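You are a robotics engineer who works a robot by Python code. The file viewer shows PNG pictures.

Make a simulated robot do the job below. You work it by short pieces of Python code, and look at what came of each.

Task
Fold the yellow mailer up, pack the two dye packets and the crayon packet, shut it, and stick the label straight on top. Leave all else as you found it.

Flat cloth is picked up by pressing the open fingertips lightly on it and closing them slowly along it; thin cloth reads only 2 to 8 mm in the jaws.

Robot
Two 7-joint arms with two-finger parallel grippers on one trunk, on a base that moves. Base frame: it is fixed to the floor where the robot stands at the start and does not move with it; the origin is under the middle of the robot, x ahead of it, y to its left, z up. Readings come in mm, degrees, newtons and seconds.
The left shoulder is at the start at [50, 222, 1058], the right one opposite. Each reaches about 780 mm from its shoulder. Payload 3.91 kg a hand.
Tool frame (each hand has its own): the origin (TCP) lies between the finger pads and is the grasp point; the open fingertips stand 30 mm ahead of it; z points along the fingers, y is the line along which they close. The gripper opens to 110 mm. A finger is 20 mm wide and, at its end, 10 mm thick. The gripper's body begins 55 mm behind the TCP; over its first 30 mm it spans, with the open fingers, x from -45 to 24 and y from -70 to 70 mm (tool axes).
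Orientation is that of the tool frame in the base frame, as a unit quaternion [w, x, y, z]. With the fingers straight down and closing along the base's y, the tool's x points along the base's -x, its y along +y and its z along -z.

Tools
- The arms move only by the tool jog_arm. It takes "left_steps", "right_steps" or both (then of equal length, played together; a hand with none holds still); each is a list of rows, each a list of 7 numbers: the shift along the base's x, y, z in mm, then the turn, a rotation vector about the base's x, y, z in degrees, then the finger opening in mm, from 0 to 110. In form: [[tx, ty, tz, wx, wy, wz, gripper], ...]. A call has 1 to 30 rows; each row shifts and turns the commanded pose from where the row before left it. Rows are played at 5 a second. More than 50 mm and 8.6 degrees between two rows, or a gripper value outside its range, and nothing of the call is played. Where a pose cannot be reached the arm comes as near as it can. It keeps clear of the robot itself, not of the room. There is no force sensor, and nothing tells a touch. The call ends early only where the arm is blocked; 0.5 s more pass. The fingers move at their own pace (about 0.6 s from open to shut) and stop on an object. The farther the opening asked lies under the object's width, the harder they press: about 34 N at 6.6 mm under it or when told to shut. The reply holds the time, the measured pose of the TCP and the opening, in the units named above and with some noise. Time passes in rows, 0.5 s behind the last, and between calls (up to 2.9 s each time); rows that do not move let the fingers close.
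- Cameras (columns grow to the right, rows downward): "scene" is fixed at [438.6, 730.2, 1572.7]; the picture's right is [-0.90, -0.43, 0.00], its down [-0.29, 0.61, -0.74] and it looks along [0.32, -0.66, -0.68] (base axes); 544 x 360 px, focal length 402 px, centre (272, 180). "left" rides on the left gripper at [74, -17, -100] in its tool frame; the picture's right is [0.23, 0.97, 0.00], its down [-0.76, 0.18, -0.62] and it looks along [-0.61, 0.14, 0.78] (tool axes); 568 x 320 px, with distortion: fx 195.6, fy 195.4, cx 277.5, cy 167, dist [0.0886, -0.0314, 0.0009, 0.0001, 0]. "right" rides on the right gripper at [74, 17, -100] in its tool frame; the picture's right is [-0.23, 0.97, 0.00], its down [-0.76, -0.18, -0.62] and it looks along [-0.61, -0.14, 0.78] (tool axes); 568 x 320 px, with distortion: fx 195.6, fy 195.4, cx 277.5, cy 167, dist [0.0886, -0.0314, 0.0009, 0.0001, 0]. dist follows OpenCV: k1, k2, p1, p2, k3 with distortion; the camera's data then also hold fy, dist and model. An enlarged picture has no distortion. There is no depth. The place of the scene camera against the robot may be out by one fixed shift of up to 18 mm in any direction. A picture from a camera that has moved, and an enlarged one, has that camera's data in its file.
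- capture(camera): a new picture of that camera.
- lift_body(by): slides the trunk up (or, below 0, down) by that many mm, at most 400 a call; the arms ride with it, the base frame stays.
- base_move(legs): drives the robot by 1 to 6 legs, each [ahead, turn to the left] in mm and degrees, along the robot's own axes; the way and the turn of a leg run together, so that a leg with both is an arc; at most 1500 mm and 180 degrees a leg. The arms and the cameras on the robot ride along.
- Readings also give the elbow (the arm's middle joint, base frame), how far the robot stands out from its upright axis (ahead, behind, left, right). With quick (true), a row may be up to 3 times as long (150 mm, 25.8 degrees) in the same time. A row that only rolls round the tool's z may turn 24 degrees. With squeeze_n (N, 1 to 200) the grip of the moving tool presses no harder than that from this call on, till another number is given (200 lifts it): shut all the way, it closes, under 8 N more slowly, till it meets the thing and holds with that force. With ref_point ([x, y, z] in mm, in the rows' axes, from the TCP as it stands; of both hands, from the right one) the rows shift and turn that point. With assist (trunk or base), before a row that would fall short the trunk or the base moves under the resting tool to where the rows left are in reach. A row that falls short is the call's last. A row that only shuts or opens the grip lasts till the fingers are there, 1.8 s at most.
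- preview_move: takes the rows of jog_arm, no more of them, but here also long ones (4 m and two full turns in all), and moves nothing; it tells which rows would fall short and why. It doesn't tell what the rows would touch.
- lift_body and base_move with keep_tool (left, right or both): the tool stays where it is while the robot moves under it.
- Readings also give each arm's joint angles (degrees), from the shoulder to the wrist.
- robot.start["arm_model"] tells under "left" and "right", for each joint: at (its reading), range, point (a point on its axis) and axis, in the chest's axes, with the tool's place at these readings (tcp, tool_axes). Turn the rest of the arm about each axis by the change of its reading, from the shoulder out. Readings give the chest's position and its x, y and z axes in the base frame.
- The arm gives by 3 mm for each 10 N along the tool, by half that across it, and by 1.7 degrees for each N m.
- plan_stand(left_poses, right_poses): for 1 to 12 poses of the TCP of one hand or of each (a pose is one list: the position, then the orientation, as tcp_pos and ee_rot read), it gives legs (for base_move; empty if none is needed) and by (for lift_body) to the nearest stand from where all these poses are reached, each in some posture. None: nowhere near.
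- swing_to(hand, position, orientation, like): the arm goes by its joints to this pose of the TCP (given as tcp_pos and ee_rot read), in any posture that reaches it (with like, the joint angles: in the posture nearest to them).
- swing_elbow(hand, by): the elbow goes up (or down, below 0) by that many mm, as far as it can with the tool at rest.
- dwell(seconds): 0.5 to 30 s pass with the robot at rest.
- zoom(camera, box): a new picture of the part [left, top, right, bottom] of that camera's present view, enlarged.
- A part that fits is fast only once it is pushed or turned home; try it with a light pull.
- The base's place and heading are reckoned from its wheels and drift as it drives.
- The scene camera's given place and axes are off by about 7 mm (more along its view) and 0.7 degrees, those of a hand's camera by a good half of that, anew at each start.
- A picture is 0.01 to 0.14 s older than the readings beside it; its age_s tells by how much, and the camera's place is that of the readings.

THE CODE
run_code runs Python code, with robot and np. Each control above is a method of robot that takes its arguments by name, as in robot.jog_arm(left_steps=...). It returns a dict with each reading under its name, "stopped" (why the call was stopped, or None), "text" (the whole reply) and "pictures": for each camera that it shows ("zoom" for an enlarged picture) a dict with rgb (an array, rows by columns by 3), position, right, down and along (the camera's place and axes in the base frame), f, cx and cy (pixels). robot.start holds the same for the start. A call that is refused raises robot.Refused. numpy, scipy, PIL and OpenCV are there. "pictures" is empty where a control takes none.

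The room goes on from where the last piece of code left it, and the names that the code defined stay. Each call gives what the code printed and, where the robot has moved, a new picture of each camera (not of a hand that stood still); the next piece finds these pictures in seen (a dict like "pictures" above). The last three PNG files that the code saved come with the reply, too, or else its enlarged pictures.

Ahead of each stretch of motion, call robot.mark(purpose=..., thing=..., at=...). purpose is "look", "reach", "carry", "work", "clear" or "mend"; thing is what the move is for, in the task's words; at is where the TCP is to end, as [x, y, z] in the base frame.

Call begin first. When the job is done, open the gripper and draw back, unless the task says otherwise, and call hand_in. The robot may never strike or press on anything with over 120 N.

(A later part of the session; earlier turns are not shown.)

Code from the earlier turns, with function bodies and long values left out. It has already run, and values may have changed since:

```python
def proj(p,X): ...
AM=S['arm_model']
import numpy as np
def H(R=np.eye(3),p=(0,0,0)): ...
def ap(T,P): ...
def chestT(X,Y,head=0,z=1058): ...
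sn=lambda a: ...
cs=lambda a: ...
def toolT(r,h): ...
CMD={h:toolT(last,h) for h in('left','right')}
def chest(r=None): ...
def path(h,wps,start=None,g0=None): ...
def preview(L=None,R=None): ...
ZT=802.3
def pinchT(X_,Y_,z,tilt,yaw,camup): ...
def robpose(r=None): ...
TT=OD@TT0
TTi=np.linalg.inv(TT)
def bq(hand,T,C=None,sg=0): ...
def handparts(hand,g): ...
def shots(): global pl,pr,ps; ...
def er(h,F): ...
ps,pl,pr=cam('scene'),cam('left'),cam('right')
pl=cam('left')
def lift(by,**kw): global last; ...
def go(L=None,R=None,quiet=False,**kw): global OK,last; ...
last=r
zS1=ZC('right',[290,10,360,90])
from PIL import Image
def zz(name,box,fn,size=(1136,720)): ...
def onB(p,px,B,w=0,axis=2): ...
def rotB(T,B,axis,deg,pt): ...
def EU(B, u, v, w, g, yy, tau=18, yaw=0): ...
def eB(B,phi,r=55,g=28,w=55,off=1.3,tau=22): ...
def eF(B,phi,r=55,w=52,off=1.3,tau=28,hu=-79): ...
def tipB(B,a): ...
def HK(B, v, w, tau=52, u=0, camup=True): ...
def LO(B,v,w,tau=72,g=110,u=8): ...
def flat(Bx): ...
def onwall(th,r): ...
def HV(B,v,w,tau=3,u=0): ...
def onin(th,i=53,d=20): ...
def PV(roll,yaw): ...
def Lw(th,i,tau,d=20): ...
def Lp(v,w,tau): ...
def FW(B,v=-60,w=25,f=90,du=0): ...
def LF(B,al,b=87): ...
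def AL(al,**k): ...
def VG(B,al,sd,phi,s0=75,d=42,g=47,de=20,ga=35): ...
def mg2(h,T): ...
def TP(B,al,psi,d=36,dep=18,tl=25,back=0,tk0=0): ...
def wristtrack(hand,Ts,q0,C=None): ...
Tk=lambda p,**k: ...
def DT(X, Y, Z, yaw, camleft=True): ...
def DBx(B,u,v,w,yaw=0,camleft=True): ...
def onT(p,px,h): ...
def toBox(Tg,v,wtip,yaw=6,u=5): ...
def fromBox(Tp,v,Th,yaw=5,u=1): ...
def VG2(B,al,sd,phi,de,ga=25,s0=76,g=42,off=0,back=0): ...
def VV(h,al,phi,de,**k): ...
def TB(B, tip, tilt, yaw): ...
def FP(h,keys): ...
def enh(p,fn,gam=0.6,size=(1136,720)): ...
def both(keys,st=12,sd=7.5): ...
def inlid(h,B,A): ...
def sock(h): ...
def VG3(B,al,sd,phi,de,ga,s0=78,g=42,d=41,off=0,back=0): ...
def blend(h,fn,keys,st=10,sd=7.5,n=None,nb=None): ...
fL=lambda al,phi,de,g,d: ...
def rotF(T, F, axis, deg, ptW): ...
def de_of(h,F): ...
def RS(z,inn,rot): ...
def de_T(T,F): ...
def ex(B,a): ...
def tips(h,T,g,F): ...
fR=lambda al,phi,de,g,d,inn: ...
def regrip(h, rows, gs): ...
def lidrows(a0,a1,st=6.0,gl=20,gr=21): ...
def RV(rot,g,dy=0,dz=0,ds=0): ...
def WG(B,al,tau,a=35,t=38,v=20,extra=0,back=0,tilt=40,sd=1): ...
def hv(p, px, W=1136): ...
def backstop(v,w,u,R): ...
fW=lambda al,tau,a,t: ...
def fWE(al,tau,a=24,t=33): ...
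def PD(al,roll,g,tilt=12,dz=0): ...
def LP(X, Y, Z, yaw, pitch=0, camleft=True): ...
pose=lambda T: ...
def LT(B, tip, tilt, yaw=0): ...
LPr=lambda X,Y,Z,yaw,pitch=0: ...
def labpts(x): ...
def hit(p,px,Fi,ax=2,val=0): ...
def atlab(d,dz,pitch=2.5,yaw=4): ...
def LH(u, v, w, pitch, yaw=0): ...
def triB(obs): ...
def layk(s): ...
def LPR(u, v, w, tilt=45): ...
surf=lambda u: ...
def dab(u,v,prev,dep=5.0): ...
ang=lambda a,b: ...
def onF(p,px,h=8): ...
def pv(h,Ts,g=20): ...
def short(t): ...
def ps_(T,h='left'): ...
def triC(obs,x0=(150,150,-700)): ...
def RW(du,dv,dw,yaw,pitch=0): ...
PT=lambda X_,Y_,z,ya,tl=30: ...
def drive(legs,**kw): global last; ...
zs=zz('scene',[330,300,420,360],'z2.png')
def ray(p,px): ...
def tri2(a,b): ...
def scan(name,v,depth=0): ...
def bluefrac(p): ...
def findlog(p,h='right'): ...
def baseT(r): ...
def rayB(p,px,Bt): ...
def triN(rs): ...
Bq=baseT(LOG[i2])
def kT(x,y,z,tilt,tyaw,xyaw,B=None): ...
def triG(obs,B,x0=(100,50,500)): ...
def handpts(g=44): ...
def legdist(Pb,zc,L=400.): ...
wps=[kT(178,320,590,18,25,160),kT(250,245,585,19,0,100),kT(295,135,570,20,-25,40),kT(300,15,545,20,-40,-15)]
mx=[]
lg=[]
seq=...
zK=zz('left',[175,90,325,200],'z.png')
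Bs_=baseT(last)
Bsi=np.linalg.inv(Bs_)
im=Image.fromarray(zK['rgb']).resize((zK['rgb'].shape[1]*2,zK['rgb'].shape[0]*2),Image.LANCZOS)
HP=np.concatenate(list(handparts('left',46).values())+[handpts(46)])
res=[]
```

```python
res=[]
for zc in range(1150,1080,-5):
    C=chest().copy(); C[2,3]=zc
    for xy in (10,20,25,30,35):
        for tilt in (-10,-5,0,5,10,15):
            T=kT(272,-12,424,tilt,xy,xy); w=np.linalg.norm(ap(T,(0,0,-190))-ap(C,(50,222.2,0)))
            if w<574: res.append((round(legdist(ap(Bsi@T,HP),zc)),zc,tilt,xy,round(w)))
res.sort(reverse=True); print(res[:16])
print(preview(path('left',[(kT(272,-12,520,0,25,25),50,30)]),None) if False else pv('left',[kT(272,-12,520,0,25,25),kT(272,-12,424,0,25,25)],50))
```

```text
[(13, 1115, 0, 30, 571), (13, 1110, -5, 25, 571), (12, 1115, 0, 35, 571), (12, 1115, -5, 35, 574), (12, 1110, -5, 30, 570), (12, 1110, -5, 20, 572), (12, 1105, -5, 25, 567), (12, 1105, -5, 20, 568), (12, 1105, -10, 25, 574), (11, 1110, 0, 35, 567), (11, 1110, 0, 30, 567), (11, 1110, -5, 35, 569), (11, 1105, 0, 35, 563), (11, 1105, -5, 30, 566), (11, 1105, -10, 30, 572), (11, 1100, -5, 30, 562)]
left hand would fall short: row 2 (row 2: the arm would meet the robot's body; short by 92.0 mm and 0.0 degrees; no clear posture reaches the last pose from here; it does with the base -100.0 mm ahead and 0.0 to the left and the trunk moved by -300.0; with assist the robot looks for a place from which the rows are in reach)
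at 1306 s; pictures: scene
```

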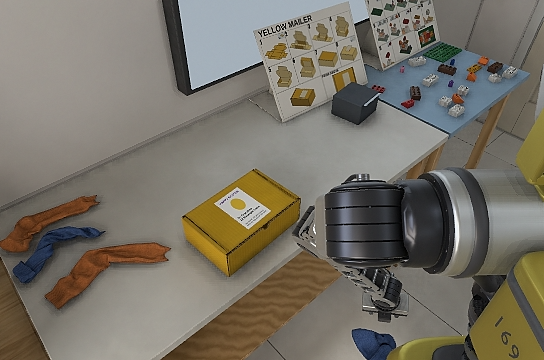

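```python
def pvs(Ts,g=50,h='left'):
    t=pv(h,Ts,g); return t.split('\n')[0][22:] if 'short' in t else t.split('\n')[0]
for z in (500,480,465,455,445,435,428):
    print(z,pvs([kT(272,-12,520,0,25,25),kT(272,-12,z,0,25,25)])[:260])
```

```text
500 hort: row 2 (row 2: the arm would meet the robot's body; short by 15.0 mm and 0.0 degrees; the last pose is in reach with the trunk moved by -100.0 mm; with assist the robot looks for a place from which the rows are in reach)
480 hort: row 2 (row 2: the arm would meet the robot's body; short by 35.0 mm and 0.0 degrees; the last pose is in reach with the trunk moved by -100.0 mm; with assist the robot looks for a place from which the rows are in reach)
465 hort: row 2 (row 2: the arm would meet the robot's body; short by 51.0 mm and 0.0 degrees; the last pose is in reach with the trunk moved by -100.0 mm; with assist the robot looks for a place from which the rows are in reach)
455 hort: row 2 (row 2: the arm would meet the robot's body; short by 61.0 mm and 0.0 degrees; the last pose is in reach with the trunk moved by -150.0 mm; with assist the robot looks for a place from which the rows are in reach)
445 hort: row 2 (row 2: the arm would meet the robot's body; short by 70.0 mm and 0.0 degrees; the last pose is in reach with the trunk moved by -150.0 mm; with assist the robot looks for a place from which the rows are in reach)
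435 hort: row 2 (row 2: the arm would meet the robot's body; short by 81.0 mm and 0.0 degrees; the last pose is in reach with the trunk moved by -150.0 mm; with assist the robot looks for a place from which the rows are in reach)
428 hort: row 2 (row 2: the arm would meet the robot's body; short by 88.0 mm and 0.0 degrees; no clear posture reaches the last pose from here; it does with the base -100.0 mm ahead and 0.0 to the left and the trunk moved by -300.0; with assist the robot looks fo
at 1306 s; pictures: scene
```

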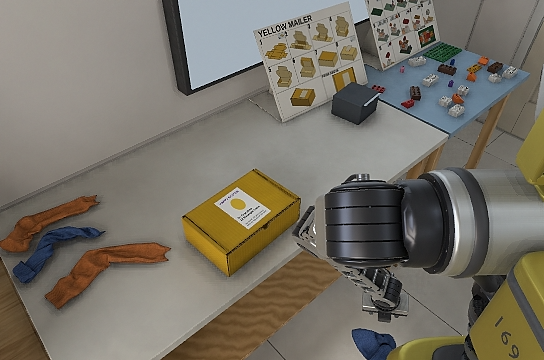

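```python
import re
out=[]
for tilt,ty in((0,0),(10,-60),(15,-60),(20,-60),(15,-30),(20,-30),(15,-90),(10,0),(15,25)):
    T1=kT(272,-3,560,tilt,ty,25); T2=kT(272,-3,470,tilt,ty,25)
    t=pvs([T1,T2],36); m=re.search(r'row (\d): (.*?); short by ([\d.]+)',t)
    zl=470+float(m.group(3)) if m else 470
    D=zl-435+8
    print(tilt,ty,m.groups() if m else t,'drop',D,'leg',round(legdist(ap(Bsi@kT(272,-3,435,tilt,ty,25),HP),1215-D)))
```

```text
0 0 ('2', "the arm would meet the robot's body", '41.0') drop 84.0 leg 10
10 -60 ('2', 'the arm is stretched', '21.0') drop 64.0 leg -1
15 -60 ('2', "the arm would meet the robot's body", '16.0') drop 59.0 leg -6
20 -60 ('2', 'the arm is stretched', '11.0') drop 54.0 leg -12
15 -30 ('2', "the arm would meet the robot's body", '21.0') drop 64.0 leg -4
20 -30 ('2', "the arm would meet the robot's body", '28.0') drop 71.0 leg -11
15 -90 ('2', 'the arm is stretched', '21.0') drop 64.0 leg -5
10 0 ('2', "the arm would meet the robot's body", '37.0') drop 80.0 leg 4
15 25 ('2', "the arm would meet the robot's body", '55.0') drop 98.0 leg -4
at 1306 s; pictures: scene
```

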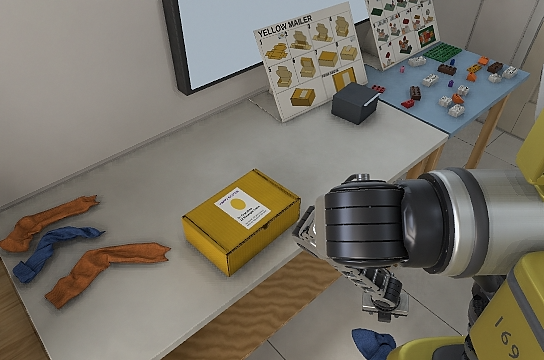

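```python
robot.mark(purpose='mend',thing='blue sock that fell on to the robot base',at=[float(a) for a in kT(272,-3,436,0,25,25)[:3,3]])
lift(-90,keep_tool='left'); shots(); zK2=zz('left',[175,90,325,200],'z.png')
Bs2=baseT(last); print((Bsi@Bs2).round(2)[:2])
for z in (440,436,433,430): print(z,pvs([kT(272,-3,500,0,25,25),kT(272,-3,z,0,25,25)],36)[:200])
```

```text
left tcp [416.4 104.1 572.7] err [-0.9 -1.  -0.5] rot err [ 0.3 -0.2 -0. ] grip 56.2 q [52.2, 14.5, -124.9, 87.8, 20.2, -46.2, -76.4]
right tcp [ -7.9 -95.  842.4] err [ 0.8 -2.  -0.6] rot err [-0.  -0.   0.2] grip 20.1 q [-27.9, 102.9, -52.0, 132.5, -48.4, -80.4, 53.7]
t 1307.7 chest [262.5, 353.7, 1124.8] stopped None
[[ 1.  -0.   0.   0.2]
 [ 0.   1.   0.   0.3]]
440 every row is in reach
436 every row is in reach
433 every row is in reach
430 every row is in reach
at 1308 s; pictures: scene, right, l.png, r.png, z.png
```

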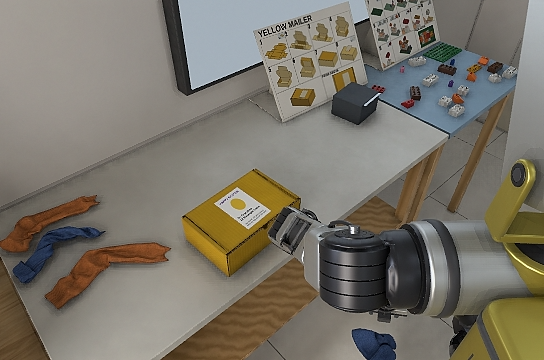

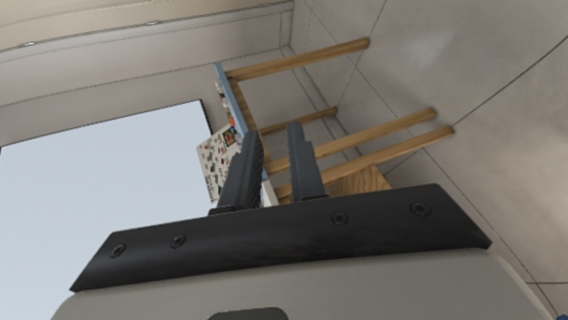

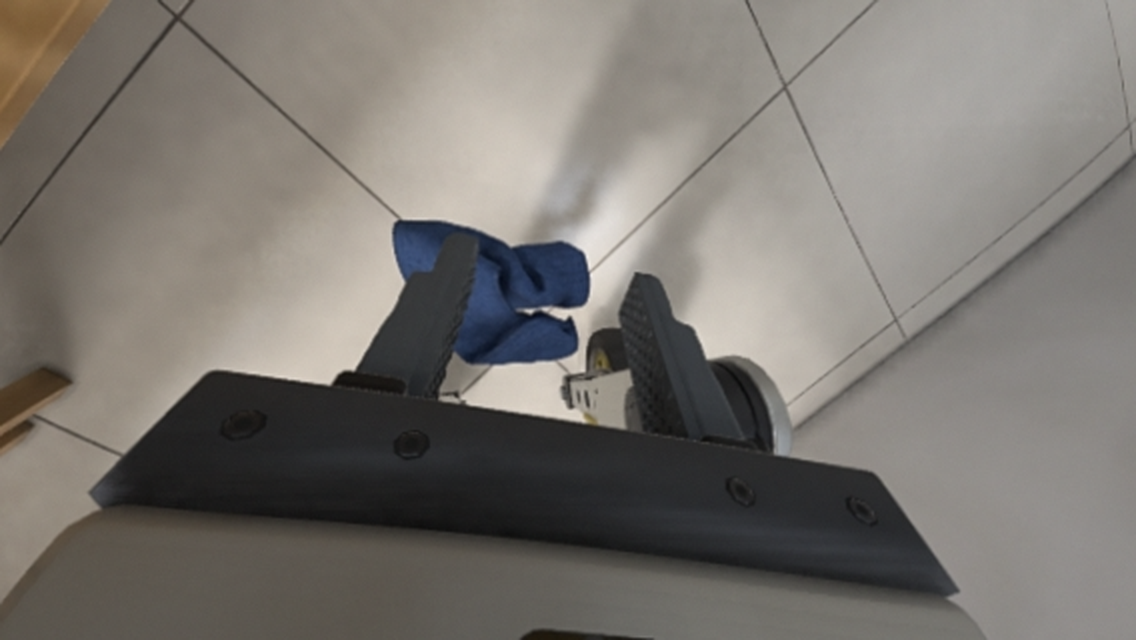

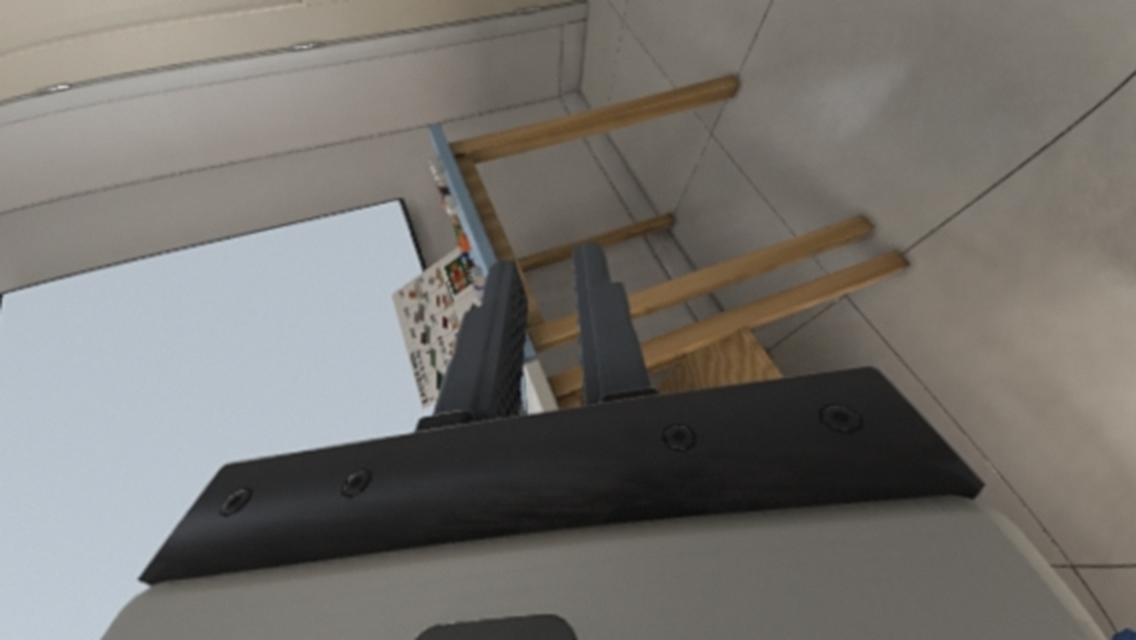

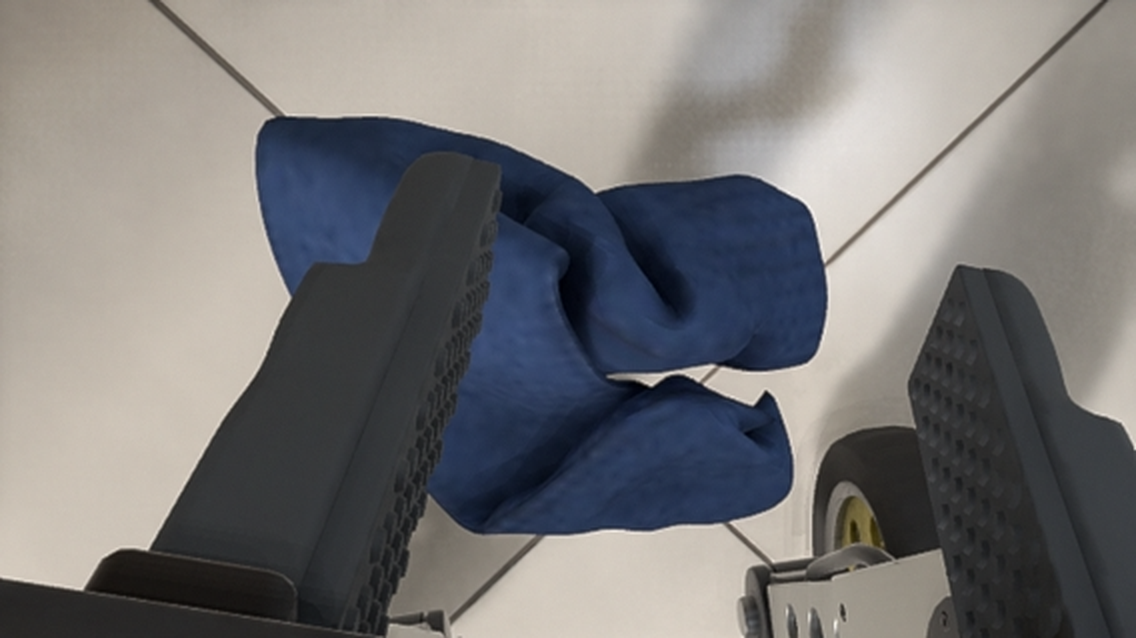

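```python
for z in (429,428,426): print(z,pvs([kT(272,-3,500,0,25,25),kT(272,-3,z,0,25,25)],36)[:120])
seq=path('left',[(kT(272,-3,482,0,25,25),38,14,8.0)]); print(len(seq),[round(legdist(ap(Bsi@T,HP),1125)) for T,g in seq])
go(L=seq); zK3=zz('left',[150,60,400,220],'z.png')
for k,P in dict(fold=(308,85,429),hole=(285,30,464),junc=(250,17,450),crease=(269.6,5.7,465.5),cufftop=(259,-36,426)).items(): print(k,(proj(zK3,ap(Bs_,P))*2).round())
Tg=kT(272,-3,432,0,25,25)
im=Image.fromarray(zK3['rgb']).resize((zK3['rgb'].shape[1]*2,zK3['rgb'].shape[0]*2),Image.LANCZOS)
from PIL import ImageDraw
d=ImageDraw.Draw(im)
for z,col in((432,'red'),(462,'yellow')):
    Tg=kT(272,-3,z,0,25,25)
    for s in(-1,1):
        P=[tuple(proj(zK3,ap(Tg,(x,s*y,30)))*2) for x,y in((-10,19),(10,19),(10,29),(-10,29),(-10,19))]; d.line(P,fill=col,width=2)
im.save('z.png')
```

```text
429 hort: row 2 (row 2: the arm would meet the robot's body; short by 5.0 mm and 0.0 degrees; no clear posture reaches the l
428 hort: row 2 (row 2: the arm would meet the robot's body; short by 6.0 mm and 0.0 degrees; no clear posture reaches the l
426 hort: row 2 (row 2: the arm would meet the robot's body; short by 8.0 mm and 0.0 degrees; no clear posture reaches the l
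6 [47, 38, 27, 17, 11, 19]
left tcp [384.6 111.2 511.6] err [-1.5 -0.4 -0.4] rot err [ 0.3  0.  -0.1] grip 37.7 q [39.8, 0.8, -113.0, 58.6, 48.6, -51.7, -71.4]
right tcp [ -8.  -95.  842.3] err [ 0.7 -2.  -0.7] rot err [-0.  -0.   0.2] grip 20.1 q [-27.9, 102.8, -52.0, 132.4, -48.5, -80.4, 53.7]
t 1309.4 chest [262.5, 353.8, 1125.2] stopped None
fold [ 287. -289.]
hole [460.  93.]
junc [430. 244.]
crease [520. 240.]
cufftop [636. 294.]
at 1309 s; pictures: scene, left, z.png
```

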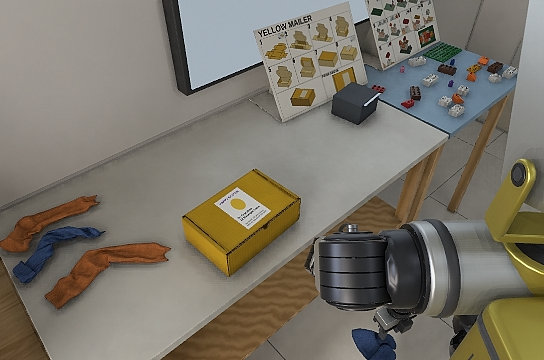

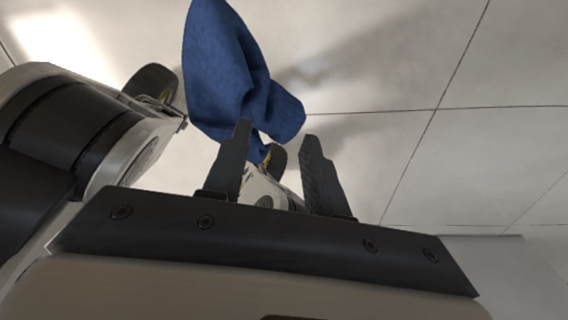

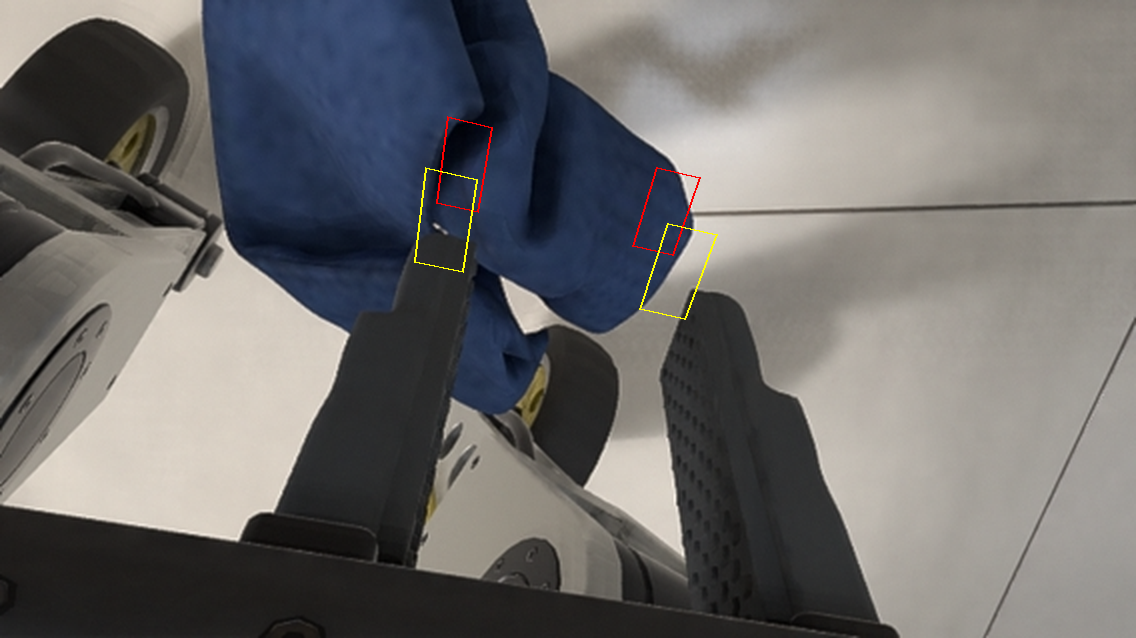

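```python
Tg=kT(272,-3,432,0,25,25)
seq=path('left',[(kT(272,-3,447,0,25,25),38,12),(Tg,38,5)])+[(Tg,g) for g in (31,24,17,10,3,0,0)]
go(L=seq); print(er('left',Bs_)); zz('left',[150,60,400,220],'z.png'); zz('scene',[330,290,420,360],'z2.png')
```

```text
left tcp [385.5 111.3 462.2] err [-0.6 -0.3  0.2] rot err [ 0.4 -0.  -0.1] grip 4.0 q [32.4, -7.2, -111.6, 36.0, 52.9, -42.9, -83.4]
right tcp [ -8.  -94.9 842.2] err [ 0.7 -1.9 -0.8] rot err [-0.  -0.   0.2] grip 20.1 q [-27.9, 102.7, -52.0, 132.4, -48.5, -80.4, 53.7]
t 1313.5 chest [262.5, 353.8, 1125.2] stopped None
(array([-0. , -0.7,  0.2]), array([ 0.2,  0.3, -0.1]), 4.0)
at 1314 s; pictures: scene, left, z.png, z2.png
```

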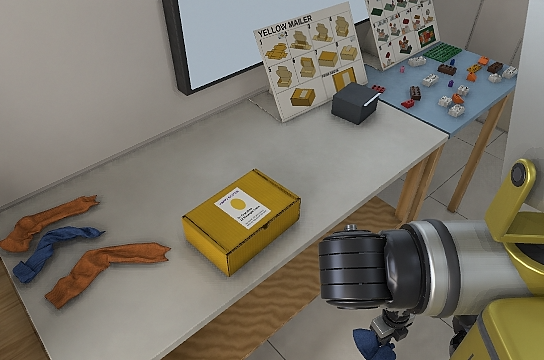

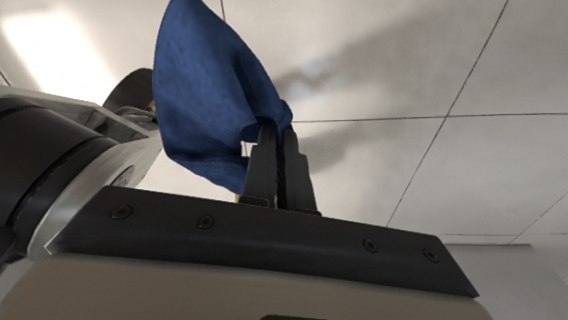

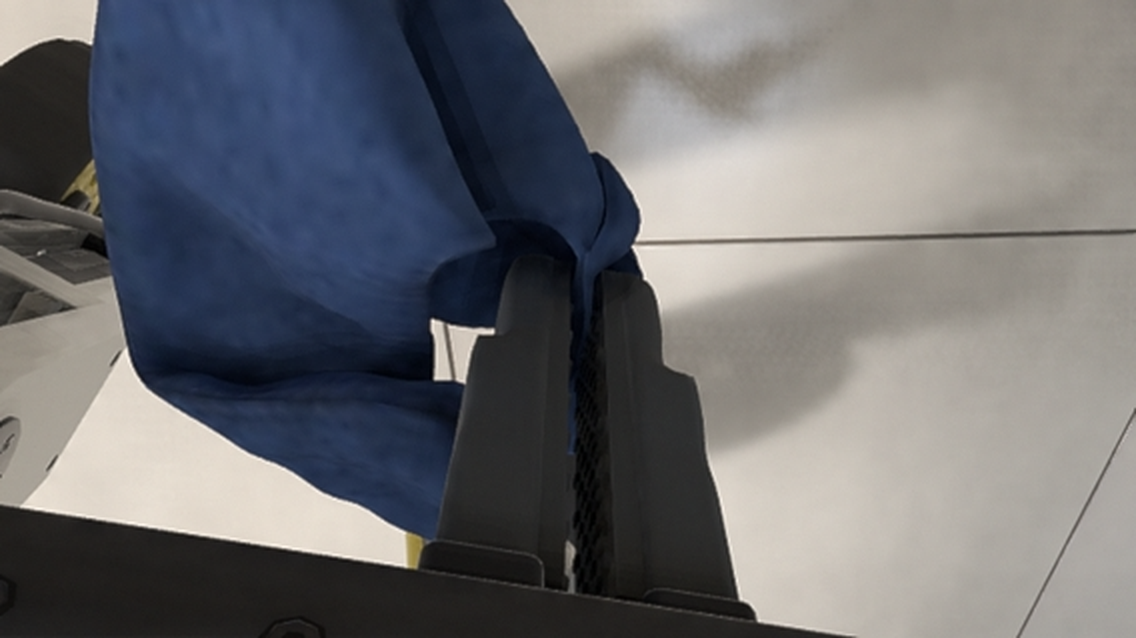

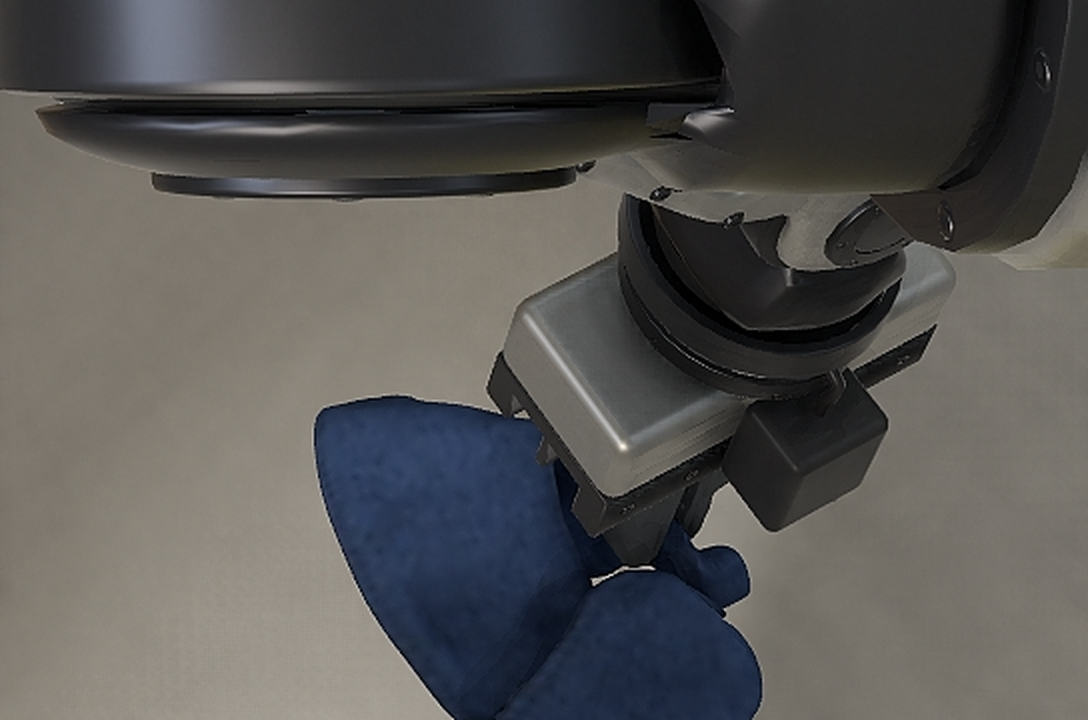

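```python
W1=[kT(274,0,490,0,25,25),kT(285,15,620,4,25,25),kT(300,40,760,12,25,28)]
seq=path('left',[(W1[0],0,12),(W1[1],0,20),(W1[2],0,24)]); print(len(seq),[round(legdist(ap(Bsi@T,HP),1125)) for T,g in seq[::2]])
t=pv('left',[T for T,g in seq],0); print(t)
if 'every row' in t:
    robot.mark(purpose='mend',thing='blue sock, back to its place on the table',at=[float(a) for a in W1[-1][:3,3]])
    go(L=seq); shots()
```

```text
18 [11, 15, 18, 27, 41, 58, 76, 95, 115]
every row is in reach
left tcp [432.9 107.8 790. ] err [ 0.7 -2.8  0.7] rot err [ 0.2 -0.   0.3] grip 4.0 q [69.8, 18.5, -103.7, 119.6, 54.4, -90.8, -46.0]
right tcp [ -7.9 -94.9 842.2] err [ 0.8 -1.9 -0.8] rot err [-0.  -0.   0.2] grip 20.1 q [-27.9, 102.7, -52.0, 132.3, -48.5, -80.4, 53.6]
t 1317.5 chest [262.7, 355.6, 1124.2] stopped None
at 1318 s; pictures: scene, left, s.png, l.png, r.png
```

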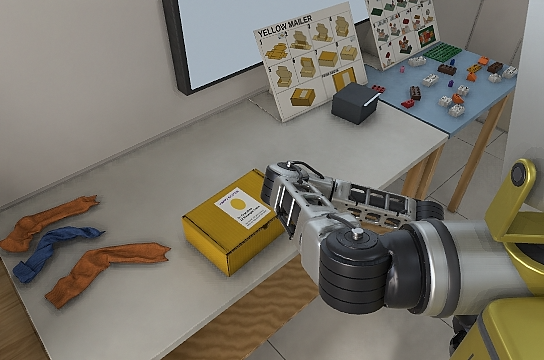

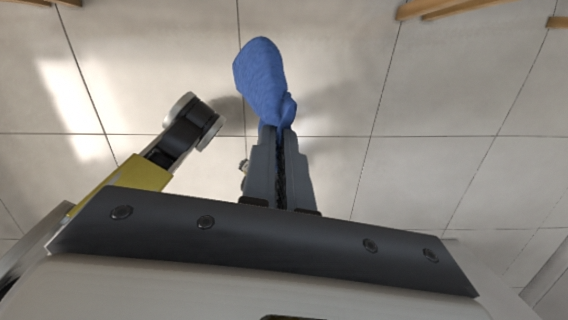

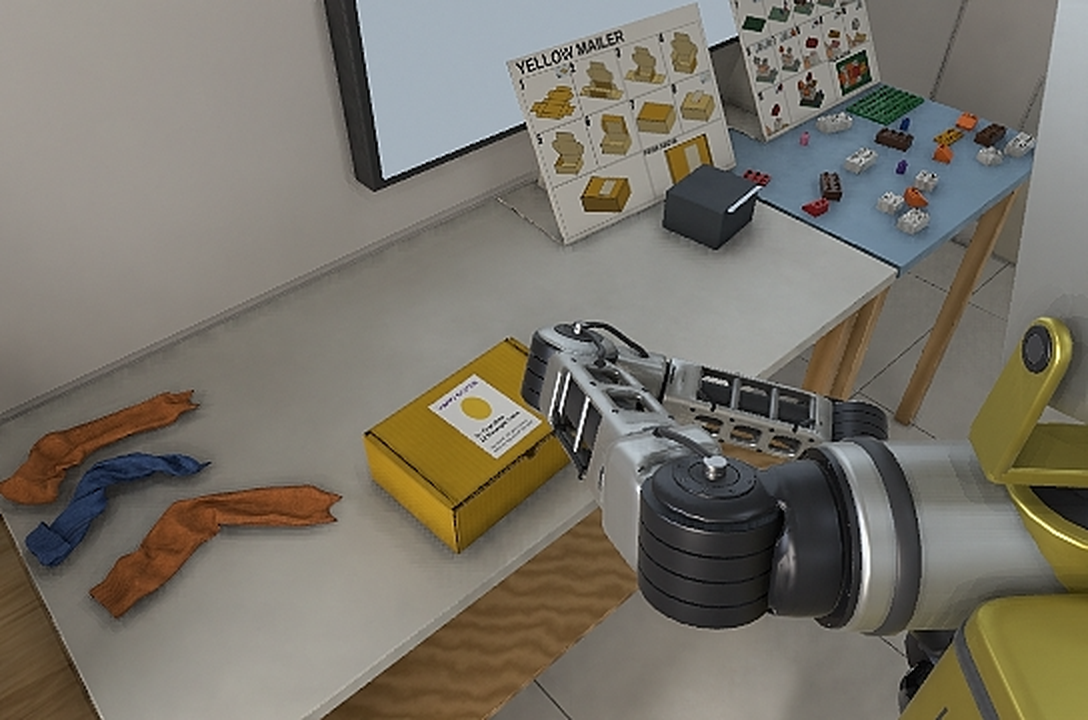

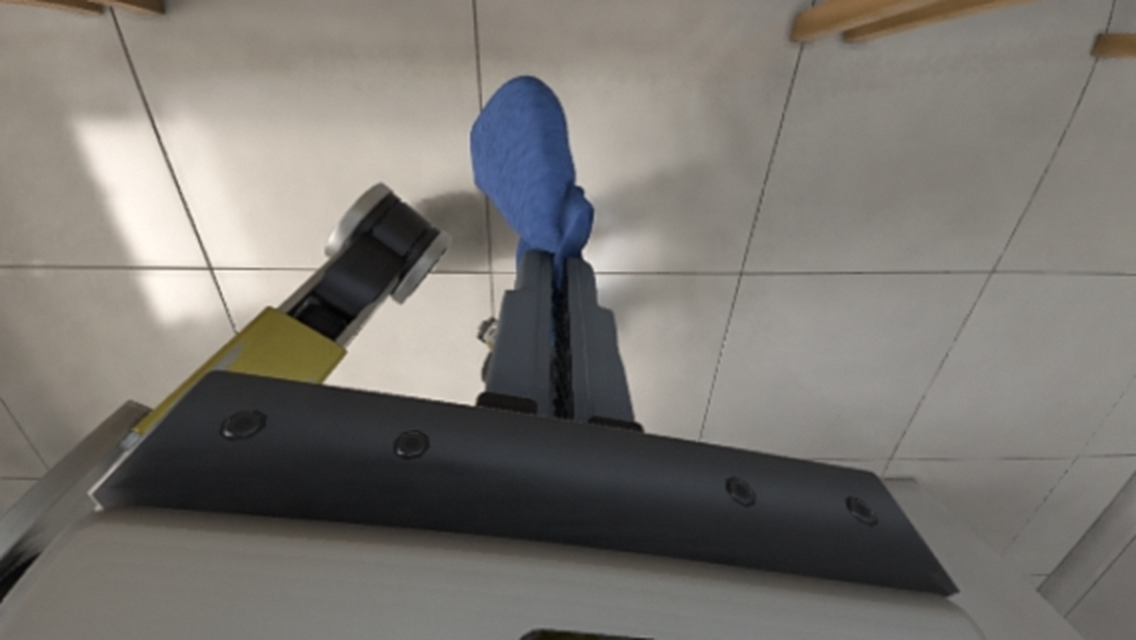

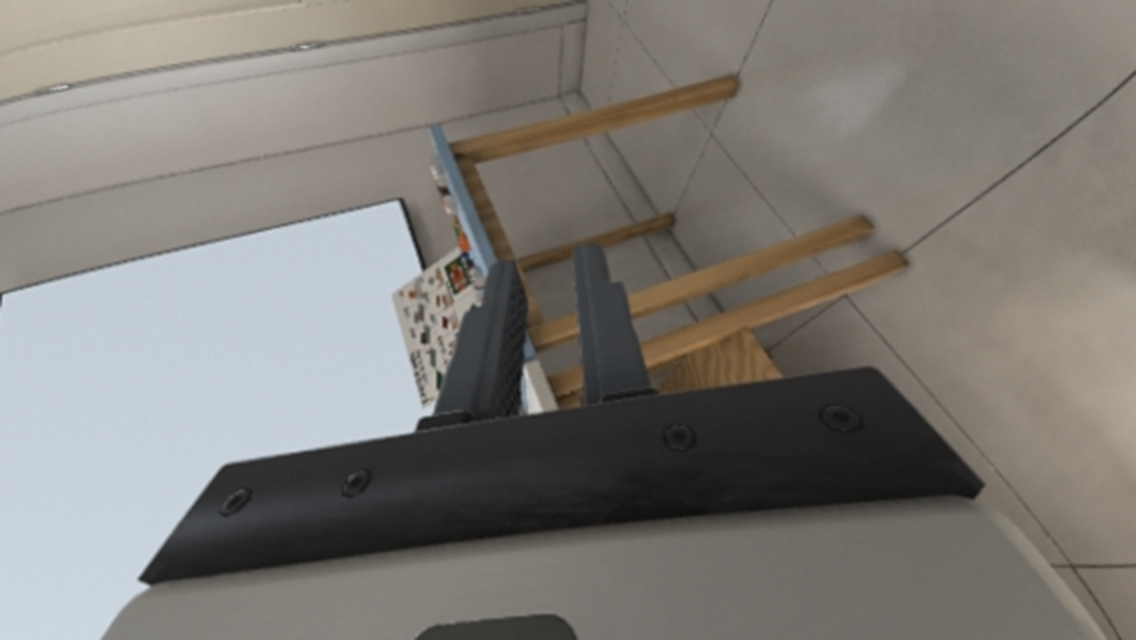

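```python
print(AM['left']['range'])
for zc in (1125,1235):
    C=chest().copy(); C[2,3]=zc
    print('chest',zc)
    for (X,Y,z) in((470,420,1000),(500,620,1090),(650,660,1090),(670,760,930),(640,880,815)):
        print((X,Y,z),[ (tl,(bq('left',pinchT(X,Y,z,tl,15,True),C,-1) or (None,))[0]) for tl in (0,15,30,45,60)])
```

```text
[[-66.0, 170.0], [-23.0, 147.0], [-147.0, 147.0], [2.0, 144.0], [-164.0, 164.0], [-115.0, 115.0], [-172.0, 172.0]]
chest 1125
(470, 420, 1000) [(0, 7), (15, 1), (30, None), (45, None), (60, None)]
(500, 620, 1090) [(0, 12), (15, 5), (30, None), (45, None), (60, None)]
(650, 660, 1090) [(0, 23), (15, 21), (30, 21), (45, 6), (60, None)]
(670, 760, 930) [(0, 31), (15, 32), (30, 24), (45, 14), (60, 8)]
(640, 880, 815) [(0, 27), (15, 33), (30, 32), (45, 26), (60, 34)]
chest 1235
(470, 420, 1000) [(0, 3), (15, None), (30, None), (45, None), (60, 1)]
(500, 620, 1090) [(0, 4), (15, None), (30, None), (45, None), (60, None)]
(650, 660, 1090) [(0, 25), (15, 24), (30, 12), (45, 1), (60, None)]
(670, 760, 930) [(0, 25), (15, 24), (30, 24), (45, 21), (60, 20)]
(640, 880, 815) [(0, 24), (15, 23), (30, 43), (45, 34), (60, 25)]
at 1318 s; pictures: none, as the robot has not moved
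```

```python
def tT(X,Y,z,tl,ya): return pinchT(X,Y,z,tl,ya,True)
print(ap(TTi,ap(CMD['left'],(0,0,30))).round(), np.degrees(np.arctan2(*(TTi@CMD['left'])[[1,0],0])))
def trial(W,st=32):
    seq=path('left',[(T,0,st) for T in W]); print(len(seq)); wristtrack('left',[T for T,g in seq[2::4]],last['left_joint angles']); print(pvs([T for T,g in seq[1::2]][:30],0)[:300]); return seq
for tl in (20,35,45):
    W=[tT(420,200,900,15+tl*.2,-25),tT(470,200,1050,tl*.9,-35),tT(560,280,1175,tl,-25),tT(660,480,1175,tl,-5),tT(660,660,1150,tl*.8,12)]
    print(tl); trial(W)
```

```text
[364. 263. 761.] -11.79697167157325
20
30
24 [83, 18, -101, 120, 65, -91, -55] 24 [98, 20, -95, 115, 78, -91, -72] 24 [116, 26, -92, 107, 97, -91, -95] 14 [124, 36, -89, 101, 102, -100, -103] 4 [127, 48, -86, 100, 101, -110, -108] 1 [138, 65, -98, 101, 98, -113, -115] 13 [17, 117, 12, 102, 108, -101, -124] 
hort: row 14, 15 (row 14: joint 1, 6 at its end (1 is at the shoulder); short by 47.0 mm and 4.0 degrees; another posture of the arm reaches the last pose; with assist the robot looks for a place from which the rows are in reach)
35
30
23 [83, 18, -101, 120, 63, -92, -54] 21 [97, 19, -95, 118, 73, -93, -68] 19 [111, 27, -87, 117, 81, -95, -85] 15 [123, 38, -87, 114, 90, -99, -94] 6 [125, 51, -82, 113, 89, -109, -102] 0 [126, 69, -81, 115, 84, -115, -110] 14 [28, 111, 8, 115, 95, -101, -118] 
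hort: row 14, 15 (row 14: joint 1, 6 at its end (1 is at the shoulder); short by 45.0 mm and 4.0 degrees; another posture of the arm reaches the last pose; with assist the robot looks for a place from which the rows are in reach)
45
30
22 [83, 17, -101, 121, 62, -93, -53] 22 [100, 18, -98, 120, 71, -92, -65] 20 [117, 26, -94, 124, 75, -91, -78] 21 [130, 38, -95, 122, 84, -93, -88] 13 [134, 53, -92, 122, 84, -102, -97] 4 [130, 72, -86, 124, 78, -110, -107] 8 [37, 102, 6, 123, 83, -106, -115] 
hort: row 14, 15 (row 14: joint 1, 6 at its end (1 is at the shoulder); short by 41.0 mm and 4.0 degrees; another posture of the arm reaches the last pose; with assist the robot looks for a place from which the rows are in reach)
at 1319 s; pictures: scene
```

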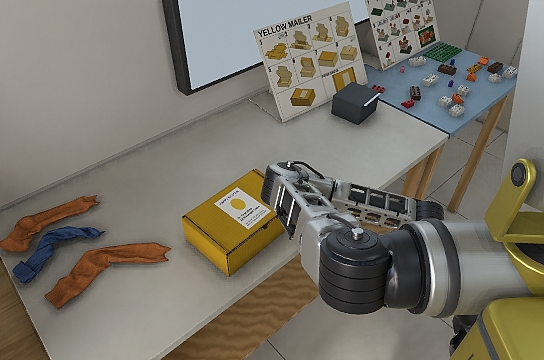

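```python
W=[kT(325,60,900,18,25,28),kT(360,100,1060,25,25,28),kT(385,150,1185,30,25,28)]
seq=trial(W)
qa=None
for legs in ([[160,25]],[[155,32]],[[150,40]]):
    X,Y,hd=robpose()
    for d,a in legs:
        n=50
        for k in range(n): X+=d/n*cs(hd+a*(k+.5)/n); Y+=d/n*sn(hd+a*(k+.5)/n)
        hd+=a
    C=chestT(X,Y,hd,1125); print(legs,round(X),round(Y),round(hd),'shoulder',ap(TTi@C,(50,222,0)).round())
    Th=C@np.linalg.inv(chest())@W[-1]; print('hand',ap(TTi@Th,(0,0,30)).round())
    Wl=[Th,tT(665,640,1150,25,12),tT(665,640,1060,25,12),tT(680,760,930,25,15),tT(645,875,815,25,25)]
    Ts=[T for T,g in path('left',[(T,0,60) for T in Wl[1:]],start=Th)]
    wristtrack('left',Ts,[115,35,-90,110,90,-95,-60],C)
    for P in((885,745),(890,670),(1005,710),(1022,645)):
        print(P,[(tl,(bq('left',tT(*P,ZT+1,tl,0),C,-1) or (None,))[0]) for tl in(30,40,50)])
```

```text
16
17 [85, 19, -101, 127, 68, -93, -43] 14 [107, 23, -97, 129, 87, -93, -47] 20 [128, 28, -97, 124, 102, -93, -60] 13 [139, 34, -95, 114, 107, -101, -75] 
every row is in reach
[[160, 25]] 249 353 -15 shoulder [ 355.  555. 1125.]
hand [ 661.  397. 1186.]
7 [137, 45, -90, 116, 106, -108, -83] 4 [136, 54, -88, 119, 104, -111, -89] 1 [133, 64, -85, 121, 103, -114, -97] 1 [141, 73, -94, 121, 102, -114, -107] 2 [160, 80, -114, 119, 100, -113, -117] 2 [167, 85, -127, 126, 96, -109, -116] 10 [65, 92, -31, 132, 90, -105, -115] 11 [60, 107, -42, 132, 88, -84, -122] 13 [57, 114, -54, 130, 84, -70, -128] 18 [56, 116, -65, 125, 79, -59, -132] 22 [55, 118, -75, 122, 76, -50, -132] 27 [53, 118, -83, 116, 73, -41, -131] 30 [50, 116, -89, 109, 71, -32, -130] 
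(885, 745) [(30, 27), (40, 25), (50, 26)]
(890, 670) [(30, 34), (40, 38), (50, 42)]
(1005, 710) [(30, 17), (40, 26), (50, 30)]
(1022, 645) [(30, 10), (40, 27), (50, 29)]
[[155, 32]] 248 365 -8 shoulder [ 328.  577. 1125.]
hand [ 652.  458. 1186.]
8 [136, 44, -90, 115, 105, -107, -86] 6 [134, 54, -89, 117, 102, -108, -95] 4 [130, 62, -86, 117, 100, -110, -105] 6 [134, 70, -91, 116, 98, -109, -116] 9 [126, 74, -89, 122, 94, -105, -114] 13 [114, 78, -84, 128, 88, -101, -112] 15 [128, 87, -107, 129, 82, -93, -119] 16 [126, 94, -113, 127, 75, -87, -126] 20 [126, 100, -120, 123, 70, -81, -132] 23 [123, 106, -122, 120, 65, -75, -136] 20 [121, 111, -126, 116, 61, -69, -139] 19 [115, 112, -128, 109, 60, -60, -140] 
(885, 745) [(30, 25), (40, 32), (50, 41)]
(890, 670) [(30, 30), (40, 29), (50, 29)]
(1005, 710) [(30, None), (40, 26), (50, 25)]
(1022, 645) [(30, None), (40, 20), (50, 25)]
[[150, 40]] 247 376 0 shoulder [ 296.  599. 1125.]
hand [ 633.  525. 1186.]
10 [134, 43, -91, 113, 103, -105, -90] 13 [135, 51, -95, 112, 102, -101, -103] 16 [136, 57, -99, 110, 101, -99, -117] 20 [130, 61, -99, 117, 96, -95, -114] 22 [124, 63, -100, 122, 90, -91, -111] 20 [116, 71, -100, 123, 83, -88, -116] 21 [119, 77, -111, 122, 78, -80, -121] 22 [124, 81, -125, 119, 73, -71, -125] 27 [111, 87, -118, 117, 68, -67, -127] 30 [29, 91, -43, 113, 65, -60, -128] 36 [11, 94, -34, 107, 64, -49, -126] 
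(885, 745) [(30, 21), (40, 32), (50, 32)]
(890, 670) [(30, 27), (40, 26), (50, 25)]
(1005, 710) [(30, None), (40, None), (50, 17)]
(1022, 645) [(30, None), (40, None), (50, None)]
at 1319 s; pictures: scene
```

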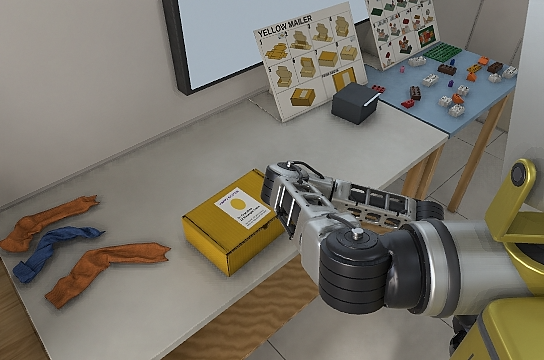

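```python
W=[kT(325,60,900,18,25,28),kT(360,110,1085,25,25,28)]
seq=trial(W)
X,Y,hd=robpose(); C=chestT(X,Y,hd+31,1125); Th=C@np.linalg.inv(chest())@W[-1]; print('hand after turn',ap(TTi@Th,(0,0,30)).round(),'now',ap(TTi@W[-1],(0,0,30)).round())
Wl=[tT(520,630,1090,22,12),tT(660,660,1090,25,12),tT(660,660,1040,25,12),tT(680,760,930,25,15),tT(645,875,815,25,25)]
wristtrack('left',[T for T,g in path('left',[(T,0,60) for T in Wl],start=Th)],[118,26,-97,125,95,-93,-55],C)
print('R hand after turn',ap(TTi@C@np.linalg.inv(chest())@CMD['right'],(0,0,0)).round())
```

```text
12
17 [85, 19, -101, 127, 68, -93, -43] 14 [108, 23, -97, 130, 87, -93, -47] 19 [129, 29, -98, 125, 103, -92, -60] 
every row is in reach
hand after turn [ 482.  478. 1086.] now [ 455.  278. 1086.]
16 [128, 43, -93, 125, 102, -99, -74] 14 [126, 54, -92, 126, 100, -101, -86] 11 [124, 64, -90, 124, 98, -103, -100] 14 [122, 62, -93, 116, 93, -100, -107] 18 [121, 59, -95, 107, 89, -97, -114] 21 [119, 56, -97, 96, 86, -93, -121] 26 [112, 58, -96, 101, 81, -89, -118] 31 [110, 63, -101, 101, 79, -83, -120] 38 [109, 67, -105, 100, 77, -77, -123] 37 [107, 69, -109, 97, 75, -70, -125] 32 [106, 74, -115, 97, 73, -64, -124] 27 [104, 77, -120, 95, 71, -58, -124] 25 [100, 79, -122, 91, 69, -52, -124] 
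R hand after turn [306. -59. 844.]
at 1319 s; pictures: scene
```

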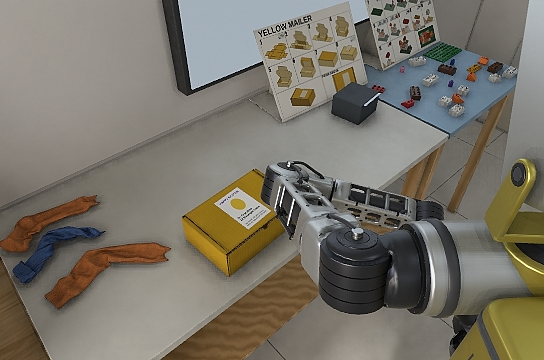

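```python
robot.mark(purpose='mend',thing='blue sock, back to its place on the table',at=[float(a) for a in tT(660,660,1090,25,12)[:3,3]])
go(L=seq,quiet=True)
if OK: drive([[0,31]])
shots()
```

```text
left tcp [ 614.1  256.8 1111.5] err [ 0.8 -0.7 -0.7] rot err [0.3 0.2 0.2] grip 3.4 q [124.5, 30.9, -89.7, 122.4, 102.4, -100.5, -62.0]
right tcp [ 254.8 -169.4  841.9] err [ 1.6 -0.7 -1.2] rot err [-0.1  0.1  0.3] grip 20.1 q [-27.6, 102.3, -52.2, 132.2, -48.6, -80.2, 53.4]
t 1324.0 chest [262.5, 354.1, 1126.7] stopped None
[108.9 425.1  -9.7] ['stands out: [380.0, 293.0, 413.0, 582.0]']
at 1325 s; pictures: scene, right, left, s.png, l.png, r.png
```

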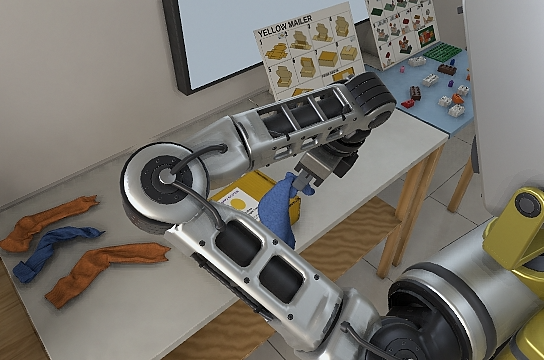

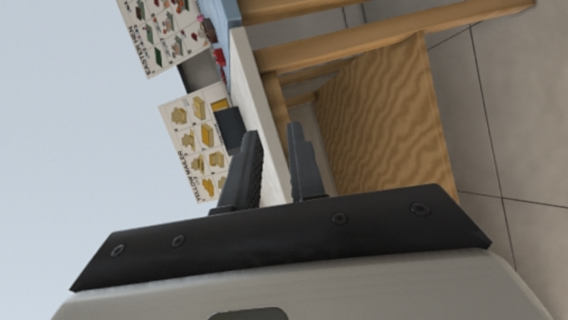

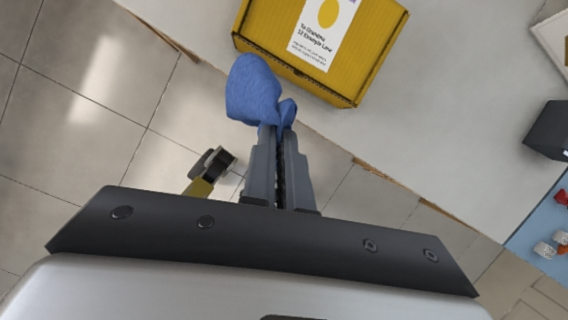

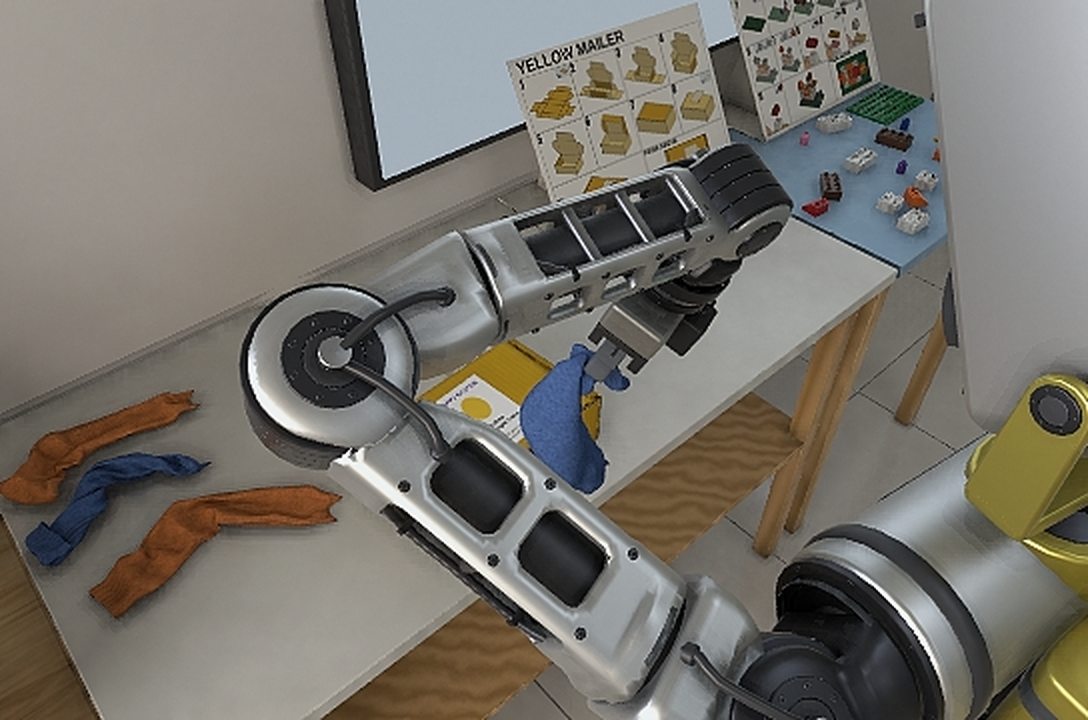

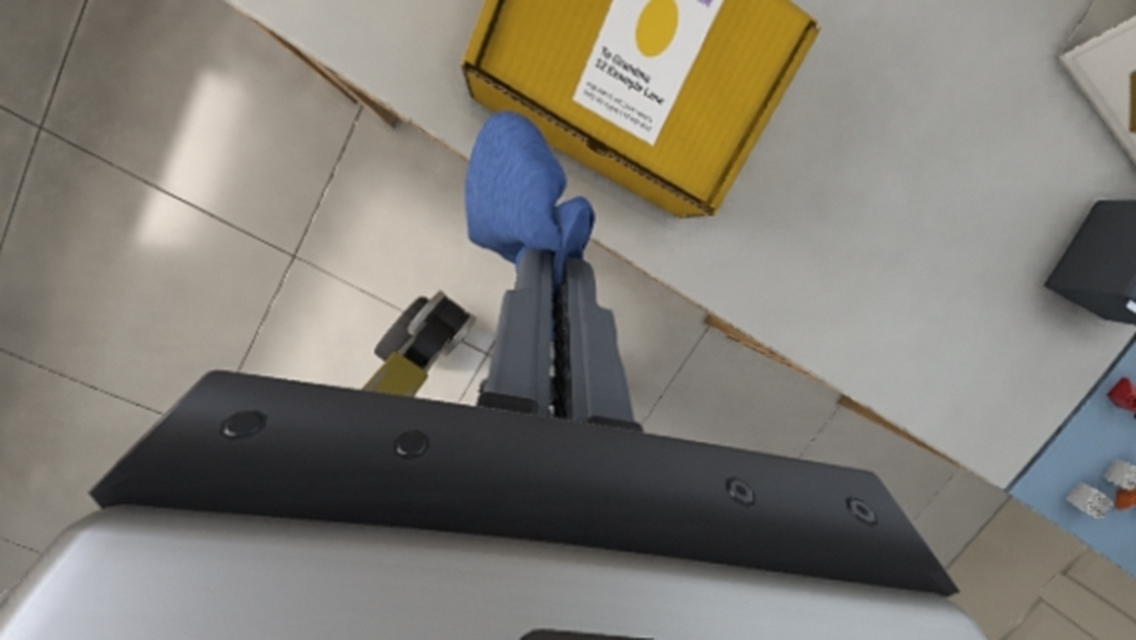

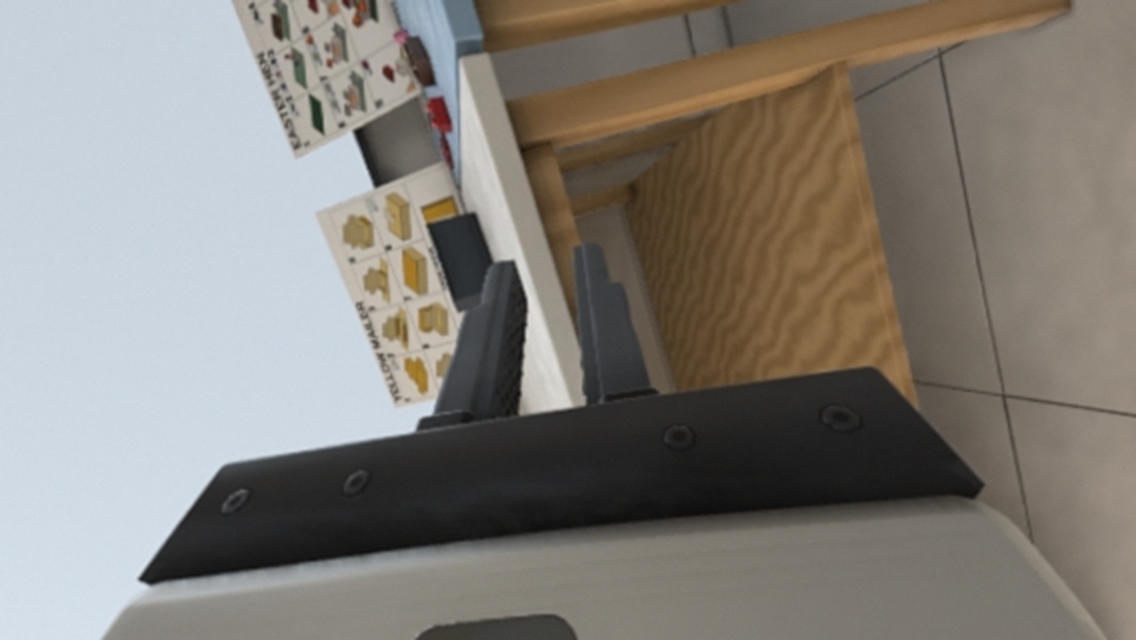

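```python
tip=ap(TTi@toolT(last,'left'),(0,0,30)); print('tip',tip.round())
zs=zz('scene',[240,160,330,260],'z.png')
for px in[(590,492),(605,460),(520,415),(580,350),(628,385)]:
    o,d=ray(ps,np.array(px)/2); o=ap(TTi,o); d=TTi[:3,:3]@d
    n=np.array([-sn(18),cs(18),0]); t=((tip+12*n-o)@n)/(d@n); print(px,(o+t*d).round())
for px in[(463,66),(820,25),(714,214)]: print('L',onB(pl,np.array(px)/2,TT,ZT+81) if False else '',triG([(pl,px)],H(np.eye(3),(0,0,0)))[1] if False else '',end=' ')
print()
```

```text
tip [ 483.  472. 1085.]
(590, 492) [475. 482. 926.]
(605, 460) [462. 478. 984.]
(520, 415) [552. 507. 996.]
(580, 350) [ 492.  488. 1111.]
(628, 385) [ 447.  473. 1092.]
L   L   L   
at 1328 s; pictures: z.png
```

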